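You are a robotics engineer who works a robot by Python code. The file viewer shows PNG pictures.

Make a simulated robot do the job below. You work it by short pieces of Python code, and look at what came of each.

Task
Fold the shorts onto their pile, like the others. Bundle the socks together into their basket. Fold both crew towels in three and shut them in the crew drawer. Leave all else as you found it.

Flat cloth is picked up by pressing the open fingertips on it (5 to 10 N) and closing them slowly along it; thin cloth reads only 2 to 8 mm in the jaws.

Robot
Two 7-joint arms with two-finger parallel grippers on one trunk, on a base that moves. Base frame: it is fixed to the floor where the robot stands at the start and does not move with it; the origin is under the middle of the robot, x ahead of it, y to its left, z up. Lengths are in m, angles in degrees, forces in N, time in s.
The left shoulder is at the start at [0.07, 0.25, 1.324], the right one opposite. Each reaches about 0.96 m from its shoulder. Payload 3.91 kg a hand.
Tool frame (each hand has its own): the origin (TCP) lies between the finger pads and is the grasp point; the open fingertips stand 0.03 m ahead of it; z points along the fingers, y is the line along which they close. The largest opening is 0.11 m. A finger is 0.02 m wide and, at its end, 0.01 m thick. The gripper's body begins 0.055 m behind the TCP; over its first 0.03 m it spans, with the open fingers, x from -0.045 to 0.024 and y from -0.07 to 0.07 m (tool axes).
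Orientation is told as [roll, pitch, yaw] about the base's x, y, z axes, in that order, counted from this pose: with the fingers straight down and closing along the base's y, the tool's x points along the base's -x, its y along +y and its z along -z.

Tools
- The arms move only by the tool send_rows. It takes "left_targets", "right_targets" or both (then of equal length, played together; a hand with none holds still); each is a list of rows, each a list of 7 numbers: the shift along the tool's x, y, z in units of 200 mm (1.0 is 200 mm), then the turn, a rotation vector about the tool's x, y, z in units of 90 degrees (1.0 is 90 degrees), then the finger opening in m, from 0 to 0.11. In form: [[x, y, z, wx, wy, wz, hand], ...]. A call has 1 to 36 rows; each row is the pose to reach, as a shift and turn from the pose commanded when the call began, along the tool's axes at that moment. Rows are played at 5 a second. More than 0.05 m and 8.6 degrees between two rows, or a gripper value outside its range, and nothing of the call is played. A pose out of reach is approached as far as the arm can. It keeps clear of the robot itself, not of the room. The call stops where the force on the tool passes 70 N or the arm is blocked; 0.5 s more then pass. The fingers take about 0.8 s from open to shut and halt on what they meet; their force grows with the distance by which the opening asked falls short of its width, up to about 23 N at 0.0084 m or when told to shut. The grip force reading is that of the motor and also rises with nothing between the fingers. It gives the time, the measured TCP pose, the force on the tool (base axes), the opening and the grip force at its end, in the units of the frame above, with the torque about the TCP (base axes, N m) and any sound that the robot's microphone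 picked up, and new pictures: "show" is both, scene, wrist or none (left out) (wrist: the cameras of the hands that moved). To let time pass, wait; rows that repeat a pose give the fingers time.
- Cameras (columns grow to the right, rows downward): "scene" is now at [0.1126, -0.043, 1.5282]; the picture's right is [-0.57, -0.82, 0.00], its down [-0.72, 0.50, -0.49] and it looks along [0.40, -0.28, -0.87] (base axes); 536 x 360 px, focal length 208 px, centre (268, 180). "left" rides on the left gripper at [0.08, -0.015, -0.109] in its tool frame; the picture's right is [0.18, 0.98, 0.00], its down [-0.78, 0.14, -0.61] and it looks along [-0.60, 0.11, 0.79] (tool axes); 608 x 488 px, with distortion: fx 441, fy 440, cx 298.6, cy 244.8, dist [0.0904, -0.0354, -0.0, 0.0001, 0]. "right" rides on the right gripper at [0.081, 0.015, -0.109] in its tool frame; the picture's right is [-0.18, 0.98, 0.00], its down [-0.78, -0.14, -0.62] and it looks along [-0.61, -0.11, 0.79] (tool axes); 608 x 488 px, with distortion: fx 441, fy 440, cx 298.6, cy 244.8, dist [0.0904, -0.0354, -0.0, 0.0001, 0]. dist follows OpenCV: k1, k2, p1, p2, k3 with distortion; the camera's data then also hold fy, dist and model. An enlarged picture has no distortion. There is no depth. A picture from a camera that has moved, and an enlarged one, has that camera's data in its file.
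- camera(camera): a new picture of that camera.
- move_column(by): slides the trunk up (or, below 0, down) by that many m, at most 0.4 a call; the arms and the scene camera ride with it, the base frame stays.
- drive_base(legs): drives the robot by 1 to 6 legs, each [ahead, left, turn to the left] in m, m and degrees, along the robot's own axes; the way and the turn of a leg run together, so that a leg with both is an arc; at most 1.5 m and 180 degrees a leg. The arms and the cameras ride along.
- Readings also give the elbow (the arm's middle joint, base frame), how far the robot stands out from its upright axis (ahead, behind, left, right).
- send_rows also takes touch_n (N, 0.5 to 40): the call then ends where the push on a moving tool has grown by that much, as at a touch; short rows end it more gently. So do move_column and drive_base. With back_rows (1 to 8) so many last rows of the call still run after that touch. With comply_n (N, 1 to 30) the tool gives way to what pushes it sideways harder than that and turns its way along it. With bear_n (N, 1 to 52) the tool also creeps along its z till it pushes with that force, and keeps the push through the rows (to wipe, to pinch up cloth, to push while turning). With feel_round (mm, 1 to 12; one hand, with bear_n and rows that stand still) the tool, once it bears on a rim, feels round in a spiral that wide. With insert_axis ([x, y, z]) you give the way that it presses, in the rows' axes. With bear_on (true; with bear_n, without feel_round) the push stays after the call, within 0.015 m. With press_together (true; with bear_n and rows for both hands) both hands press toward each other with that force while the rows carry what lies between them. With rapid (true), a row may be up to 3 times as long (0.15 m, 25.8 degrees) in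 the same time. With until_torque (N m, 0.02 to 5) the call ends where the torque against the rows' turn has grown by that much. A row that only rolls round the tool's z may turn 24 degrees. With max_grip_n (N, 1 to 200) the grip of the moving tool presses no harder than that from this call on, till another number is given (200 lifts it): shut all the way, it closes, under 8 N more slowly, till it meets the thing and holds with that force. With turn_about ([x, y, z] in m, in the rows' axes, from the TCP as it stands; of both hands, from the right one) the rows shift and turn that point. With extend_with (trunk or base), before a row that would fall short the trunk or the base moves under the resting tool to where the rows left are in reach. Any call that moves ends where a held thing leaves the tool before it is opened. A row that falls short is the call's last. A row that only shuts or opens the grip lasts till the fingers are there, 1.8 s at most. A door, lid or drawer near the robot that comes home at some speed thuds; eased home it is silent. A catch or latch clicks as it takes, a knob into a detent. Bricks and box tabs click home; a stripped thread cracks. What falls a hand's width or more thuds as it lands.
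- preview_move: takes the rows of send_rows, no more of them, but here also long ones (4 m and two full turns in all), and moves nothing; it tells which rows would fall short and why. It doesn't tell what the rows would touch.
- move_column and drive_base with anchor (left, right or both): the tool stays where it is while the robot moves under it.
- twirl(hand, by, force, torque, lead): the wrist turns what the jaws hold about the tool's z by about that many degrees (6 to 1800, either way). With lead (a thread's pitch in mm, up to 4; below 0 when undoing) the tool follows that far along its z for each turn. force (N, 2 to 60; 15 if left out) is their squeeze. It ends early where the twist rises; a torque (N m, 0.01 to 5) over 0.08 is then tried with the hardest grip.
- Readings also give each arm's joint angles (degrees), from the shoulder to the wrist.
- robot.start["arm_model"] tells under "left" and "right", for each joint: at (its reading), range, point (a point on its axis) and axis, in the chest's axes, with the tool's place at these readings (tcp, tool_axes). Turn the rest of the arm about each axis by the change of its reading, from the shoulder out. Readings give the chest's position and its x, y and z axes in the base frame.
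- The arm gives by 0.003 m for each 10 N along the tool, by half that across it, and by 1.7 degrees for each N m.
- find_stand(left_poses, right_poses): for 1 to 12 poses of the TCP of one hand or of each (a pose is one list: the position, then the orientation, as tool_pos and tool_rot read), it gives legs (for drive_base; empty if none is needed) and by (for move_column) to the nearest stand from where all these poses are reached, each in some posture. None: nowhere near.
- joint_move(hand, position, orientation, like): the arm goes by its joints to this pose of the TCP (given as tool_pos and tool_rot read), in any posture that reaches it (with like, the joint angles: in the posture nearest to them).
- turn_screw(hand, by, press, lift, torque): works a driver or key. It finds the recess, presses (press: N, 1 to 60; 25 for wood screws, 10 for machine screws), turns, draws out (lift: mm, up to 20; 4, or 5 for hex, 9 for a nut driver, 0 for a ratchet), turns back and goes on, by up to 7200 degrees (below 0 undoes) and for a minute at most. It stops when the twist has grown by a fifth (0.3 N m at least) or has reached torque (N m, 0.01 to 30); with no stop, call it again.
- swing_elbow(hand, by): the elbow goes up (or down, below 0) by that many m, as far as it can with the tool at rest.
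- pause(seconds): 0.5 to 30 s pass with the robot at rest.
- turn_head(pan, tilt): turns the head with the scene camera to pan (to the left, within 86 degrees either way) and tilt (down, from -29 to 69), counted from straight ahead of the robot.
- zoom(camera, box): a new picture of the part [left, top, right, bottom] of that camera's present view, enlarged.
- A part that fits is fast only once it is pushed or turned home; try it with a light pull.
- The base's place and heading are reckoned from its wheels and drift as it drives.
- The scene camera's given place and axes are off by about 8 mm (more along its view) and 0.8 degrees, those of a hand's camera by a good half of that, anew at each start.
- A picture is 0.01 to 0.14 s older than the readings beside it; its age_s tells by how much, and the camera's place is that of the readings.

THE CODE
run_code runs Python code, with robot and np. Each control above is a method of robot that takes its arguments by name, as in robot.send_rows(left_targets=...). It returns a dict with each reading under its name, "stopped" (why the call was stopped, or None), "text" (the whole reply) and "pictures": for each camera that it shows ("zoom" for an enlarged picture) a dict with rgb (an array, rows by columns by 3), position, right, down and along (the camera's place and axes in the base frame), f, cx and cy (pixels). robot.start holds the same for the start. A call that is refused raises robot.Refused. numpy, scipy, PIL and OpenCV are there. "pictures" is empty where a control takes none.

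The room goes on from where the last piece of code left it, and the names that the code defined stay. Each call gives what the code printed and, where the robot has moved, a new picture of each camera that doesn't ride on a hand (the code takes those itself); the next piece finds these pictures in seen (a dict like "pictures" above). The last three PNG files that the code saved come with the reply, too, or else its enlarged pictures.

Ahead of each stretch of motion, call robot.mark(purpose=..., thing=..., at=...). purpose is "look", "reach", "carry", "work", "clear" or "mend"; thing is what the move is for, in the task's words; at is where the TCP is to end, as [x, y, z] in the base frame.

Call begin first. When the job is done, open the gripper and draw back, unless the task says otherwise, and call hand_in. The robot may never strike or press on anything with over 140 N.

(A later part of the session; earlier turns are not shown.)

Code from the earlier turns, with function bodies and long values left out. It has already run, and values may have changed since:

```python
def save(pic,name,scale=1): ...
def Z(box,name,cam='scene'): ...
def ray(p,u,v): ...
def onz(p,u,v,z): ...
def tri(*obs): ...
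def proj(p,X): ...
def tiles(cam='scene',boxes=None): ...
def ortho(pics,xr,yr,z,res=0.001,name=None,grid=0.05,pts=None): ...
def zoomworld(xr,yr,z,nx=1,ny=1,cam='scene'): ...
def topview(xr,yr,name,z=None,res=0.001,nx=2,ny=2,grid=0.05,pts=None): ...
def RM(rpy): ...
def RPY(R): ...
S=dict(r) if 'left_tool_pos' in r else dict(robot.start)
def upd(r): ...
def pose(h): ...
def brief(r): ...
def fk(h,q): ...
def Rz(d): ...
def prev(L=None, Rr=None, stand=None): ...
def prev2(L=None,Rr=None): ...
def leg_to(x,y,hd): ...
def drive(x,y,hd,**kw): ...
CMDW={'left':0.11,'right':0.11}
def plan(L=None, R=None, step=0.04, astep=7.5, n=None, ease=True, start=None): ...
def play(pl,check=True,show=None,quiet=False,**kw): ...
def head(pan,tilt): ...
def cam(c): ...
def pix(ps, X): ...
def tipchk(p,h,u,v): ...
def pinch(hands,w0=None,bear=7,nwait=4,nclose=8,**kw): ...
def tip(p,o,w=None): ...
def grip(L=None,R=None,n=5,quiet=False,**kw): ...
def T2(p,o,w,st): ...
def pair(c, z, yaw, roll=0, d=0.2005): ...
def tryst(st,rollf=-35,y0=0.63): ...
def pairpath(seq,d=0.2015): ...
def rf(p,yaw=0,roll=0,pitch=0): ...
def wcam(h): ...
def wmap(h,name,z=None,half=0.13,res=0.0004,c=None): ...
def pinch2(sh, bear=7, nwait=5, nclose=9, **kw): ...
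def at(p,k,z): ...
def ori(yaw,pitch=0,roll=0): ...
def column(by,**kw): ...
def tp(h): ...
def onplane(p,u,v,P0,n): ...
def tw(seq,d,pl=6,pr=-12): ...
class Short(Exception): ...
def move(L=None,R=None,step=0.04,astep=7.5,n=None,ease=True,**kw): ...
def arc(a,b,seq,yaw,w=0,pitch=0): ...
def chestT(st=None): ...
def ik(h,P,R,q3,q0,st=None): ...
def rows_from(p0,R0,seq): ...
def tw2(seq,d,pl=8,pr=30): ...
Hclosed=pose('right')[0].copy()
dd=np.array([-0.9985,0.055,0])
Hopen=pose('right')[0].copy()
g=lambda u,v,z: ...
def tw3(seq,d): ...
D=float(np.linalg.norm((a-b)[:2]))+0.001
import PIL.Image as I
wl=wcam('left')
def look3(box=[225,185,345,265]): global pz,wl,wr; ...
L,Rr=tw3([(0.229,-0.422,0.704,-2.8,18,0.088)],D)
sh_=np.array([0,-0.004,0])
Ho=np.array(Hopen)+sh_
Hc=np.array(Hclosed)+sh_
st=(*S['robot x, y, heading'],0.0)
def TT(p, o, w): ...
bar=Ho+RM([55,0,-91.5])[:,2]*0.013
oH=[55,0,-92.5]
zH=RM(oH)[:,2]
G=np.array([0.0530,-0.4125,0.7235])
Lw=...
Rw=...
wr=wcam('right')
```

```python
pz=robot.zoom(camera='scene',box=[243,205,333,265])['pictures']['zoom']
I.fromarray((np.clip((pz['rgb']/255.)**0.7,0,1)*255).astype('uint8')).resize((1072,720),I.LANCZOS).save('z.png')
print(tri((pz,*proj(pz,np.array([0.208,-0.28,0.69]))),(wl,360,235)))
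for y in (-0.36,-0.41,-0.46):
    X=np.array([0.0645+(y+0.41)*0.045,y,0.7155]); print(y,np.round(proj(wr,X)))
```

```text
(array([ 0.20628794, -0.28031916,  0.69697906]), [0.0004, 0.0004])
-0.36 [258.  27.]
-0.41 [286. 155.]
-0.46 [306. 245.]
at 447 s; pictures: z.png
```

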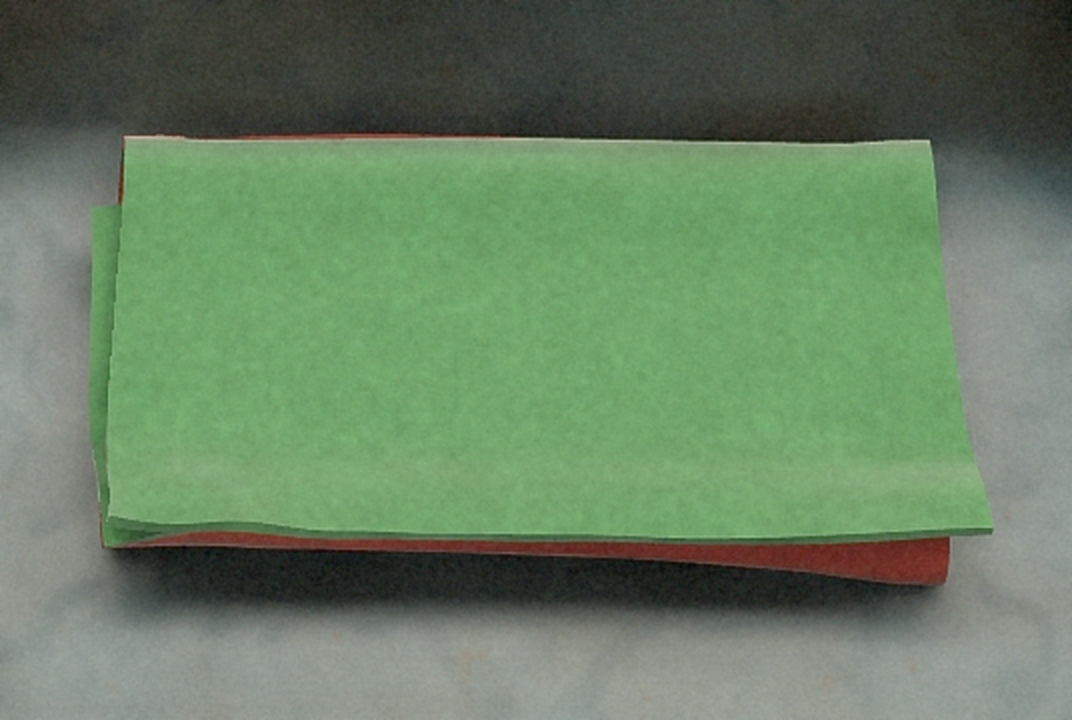

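```python
robot.mark(purpose='reach',thing='crew drawer',at=list(np.round(G,3)))
r=move(R=[(G,oH,0.032)],step=0.012)
r=robot.send_rows(right_targets=[[0,0,0,0,0,0,0.0]]); upd(r); CMDW['right']=0.0; brief(r)
save(wcam('right'),'r.png',1)
```

```text
t 449.6 stopped: None
  left [0.2497, -0.0605, 0.9599] [-0.2, -0.1, 64.7] F [0.2, 0.3, -0.2] w 0.0878 g 0.2 el [0.0409, 0.239, 1.0859] q [28.2, 56.3, -42.5, 130.0, 61.1, -101.5, 122.8]
  right [0.0527, -0.4134, 0.7227] [54.9, -0.1, -92.6] F [0.0, 2.0, 0.2] w 0.0336 g 0.0 el [-0.361, -0.6259, 0.9849] q [-43.4, 8.5, -36.3, 108.1, -80.2, -38.9, 170.6]
  # right joints allow a turn about the tool's z of: [0.0, -360.0]
t 450.1 stopped: None
  left [0.2499, -0.0604, 0.9599] [-0.2, -0.1, 64.7] F [0.2, 0.3, 0.2] w 0.0878 g 0.1 el [0.0409, 0.239, 1.0859] q [28.2, 56.3, -42.6, 129.9, 61.1, -101.5, 122.8]
  right [0.0541, -0.4138, 0.7246] [55.1, -0.2, -92.5] F [2.8, 1.4, 6.9] w 0.0115 g 22.8 el [-0.361, -0.6259, 0.9849] q [-43.4, 8.5, -36.3, 108.2, -80.3, -38.9, 170.5]
  # right joints allow a turn about the tool's z of: [0.0, -360.0]
at 450 s; pictures: scene, r.png
```

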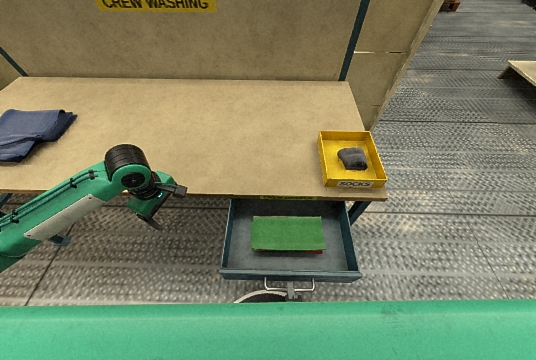

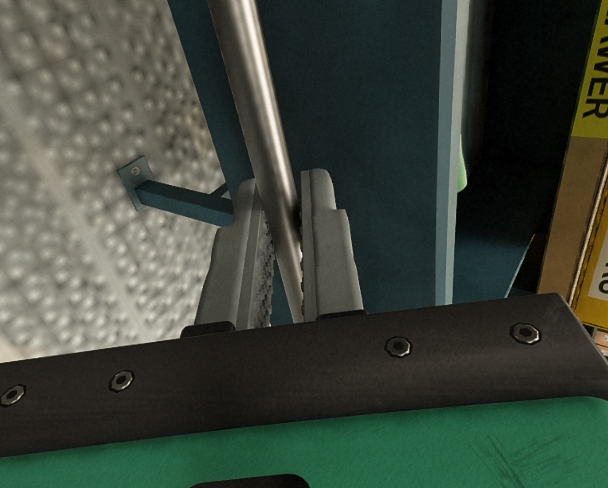

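```python
P0=pose('right')[0].copy()
din=np.array([0.9982,-0.060,0.0])
robot.mark(purpose='work',thing='crew drawer',at=list(np.round(P0+din*0.291,3)))
r=move(R=[(P0+din*0.27,oH,0.0)],step=0.02,comply_n=6)
print((pose('right')[0]-P0)@din)
save(wcam('right'),'r.png',1)
```

```text
t 453.7 stopped: None
  left [0.2491, -0.0606, 0.9601] [-0.2, -0.1, 64.7] F [-0.2, 0.0, -0.1] w 0.0878 g 0.1 el [0.0409, 0.239, 1.0859] q [28.2, 56.4, -42.5, 130.1, 61.1, -101.5, 122.9]
  right [0.3177, -0.43, 0.7239] [55.0, -0.1, -92.4] F [-9.4, 0.1, 3.2] w 0.0119 g 23.0 el [-0.1629, -0.5939, 0.889] q [-11.7, 3.0, -28.3, 96.1, -42.1, -40.3, 140.0]
  # right joints allow a turn about the tool's z of: [40.0, -360.0]
0.26409752
at 454 s; pictures: scene, r.png
```

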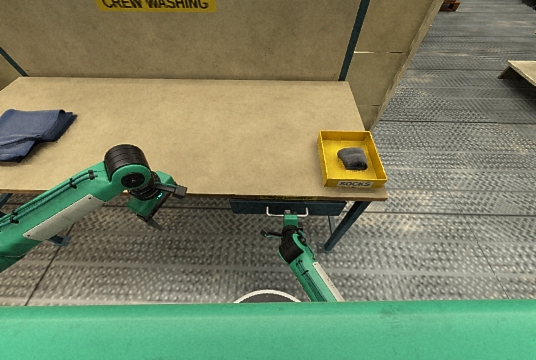

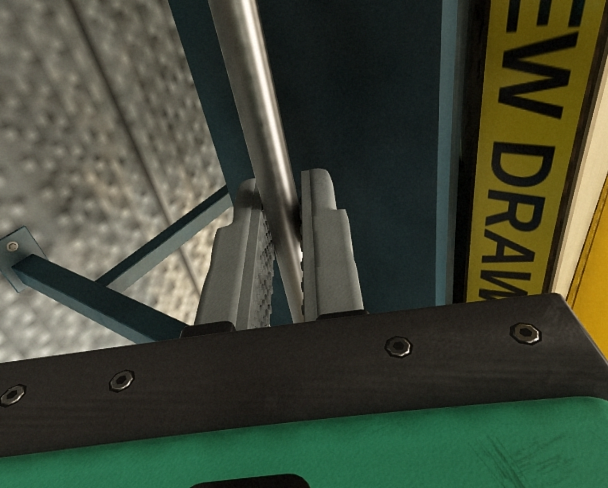

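```python
robot.mark(purpose='work',thing='crew drawer',at=list(np.round(P0+din*0.291,3)))
try:
    r=move(R=[(P0+din*0.302,oH,0.0)],step=0.004,ease=False,touch_n=10)
except Short as e: print('short',e)
print((pose('right')[0]-P0)@din, S['text'][:600])
save(wcam('right'),'r.png',1)
```

```text
t 456.2 stopped: stopped in row 10 (right hand): the force on the tool changed by as much as was asked; the commanded pose now lies on the row's line, as far along as the tool got
  left [0.2493, -0.0605, 0.9601] [-0.2, -0.1, 64.7] F [-0.1, 0.4, 0.1] w 0.0878 g 0.0 el [0.0409, 0.239, 1.0859] q [28.1, 56.4, -42.5, 130.2, 61.1, -101.5, 123.0]
  right [0.3444, -0.4316, 0.7238] [54.8, -0.2, -92.4] F [-2.8, 1.5, 2.6] w 0.0119 g 23.1 el [-0.139, -0.593, 0.8859] q [-8.2, 2.8, -28.0, 93.6, -39.6, -40.7, 138.7]
  # right joints allow a turn about the tool's z of: [40.0, -360.0]
  # heard: thud
  # stopped in row 10 (right hand): the force on the tool changed by as much as was asked; the commanded pose now lies on the row's line, as far along as the tool got
0.29084546 time: 456.2
left_tool_pos: [0.2493, -0.0605, 0.9601]
left_tool_rot: [-0.2, -0.1, 64.7]
left_ft_force: [-0.1, 0.4, 0.1]
left_wrist_torque: [-0.06, 0.0, 0.01]
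left_gripper_width: 0.0878
left_grip_force: 0.0
left_joint angles: [28.1, 56.4, -42.5, 130.2, 61.1, -101.5, 123.0]
left_elbow: [0.0409, 0.239, 1.0859]
right_tool_pos: [0.3444, -0.4316, 0.7238]
right_tool_rot: [54.8, -0.2, -92.4]
right_ft_force: [-2.8, 1.5, 2.6]
right_wrist_torque: [-0.23, 0.16, -0.19]
right_gripper_width: 0.0119
right_grip_force: 23.1
right_joint angles: [-8.2, 2.8, -28.0, 93.6, -39.6, -40.7, 138.7]
right_elbow: [-0.139, -
at 456 s; pictures: scene, r.png
```

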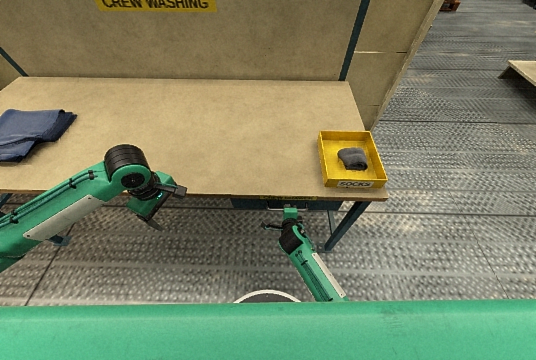

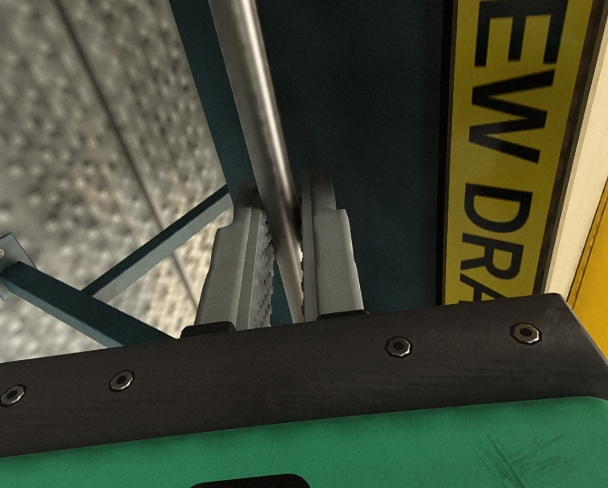

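```python
P=pose('right')[0].copy()
robot.mark(purpose='clear',thing='crew drawer',at=[0.19,-0.54,0.92])
r=robot.send_rows(right_targets=[[0,0,0,0,0,0,0.034]]); upd(r); CMDW['right']=0.034
r=move(R=[(P-0.05*zH,oH,0.036),(np.array([0.23,-0.47,0.82]),[40,0,-88],0.07),(np.array([0.19,-0.58,0.93]),[15,0,-75],0.088)])
Z([215,175,375,245],'z.png')
Z([310,120,400,195],'b.png')
Z([0,95,110,175],'p.png')
```

```text
t 459.2 stopped: None
  left [0.2496, -0.0607, 0.9599] [-0.2, -0.1, 64.7] F [0.0, 0.3, 0.2] w 0.0878 g 0.1 el [0.0399, 0.2398, 1.087] q [28.1, 56.4, -42.5, 130.2, 61.1, -101.4, 122.9]
  right [0.1887, -0.5795, 0.93] [15.3, 0.3, -75.3] F [0.0, 0.7, 0.2] w 0.0878 g 0.0 el [-0.1361, -0.7572, 0.925] q [-8.4, 26.4, -12.0, 141.6, 23.9, -108.5, 105.8]
  # right joints allow a turn about the tool's z of: [90.0, -330.0]
at 459 s; pictures: scene, z.png, b.png, p.png
```

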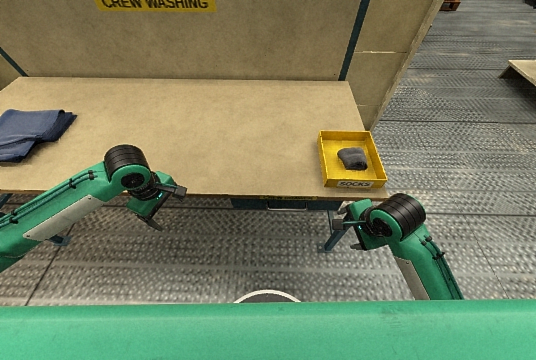

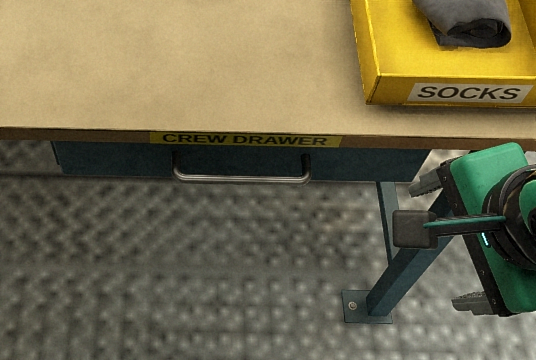

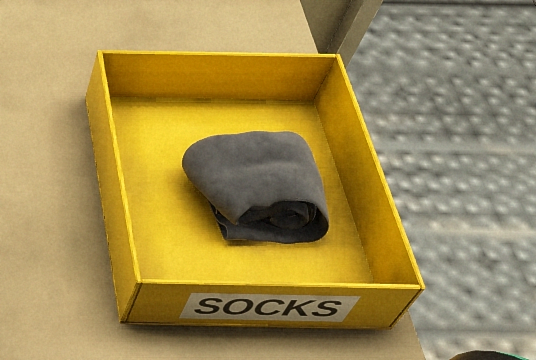

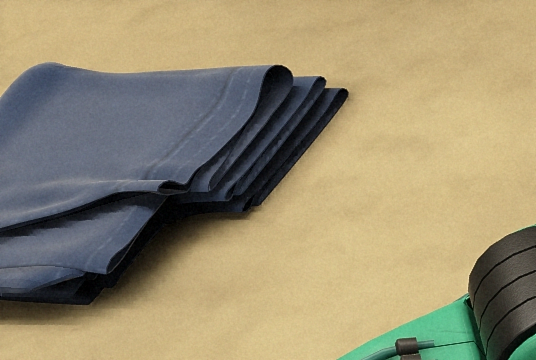

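```python
topview((0.28,0.44),(-0.60,-0.24),'h.png',z=0.715,res=0.0004,grid=0.02)
print(S['left_gripper_width'],S['right_gripper_width'])
```

```text
0.0878 0.0878
at 459 s; pictures: h.png
```

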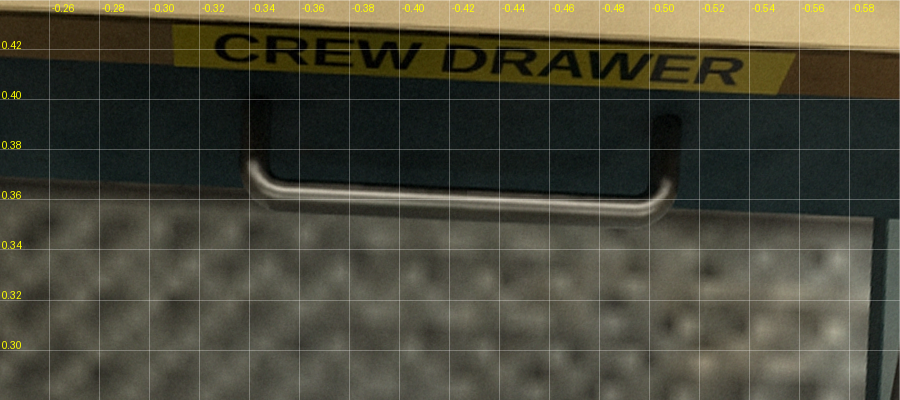

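Request:
hand_in()

```text
Handed in.
```

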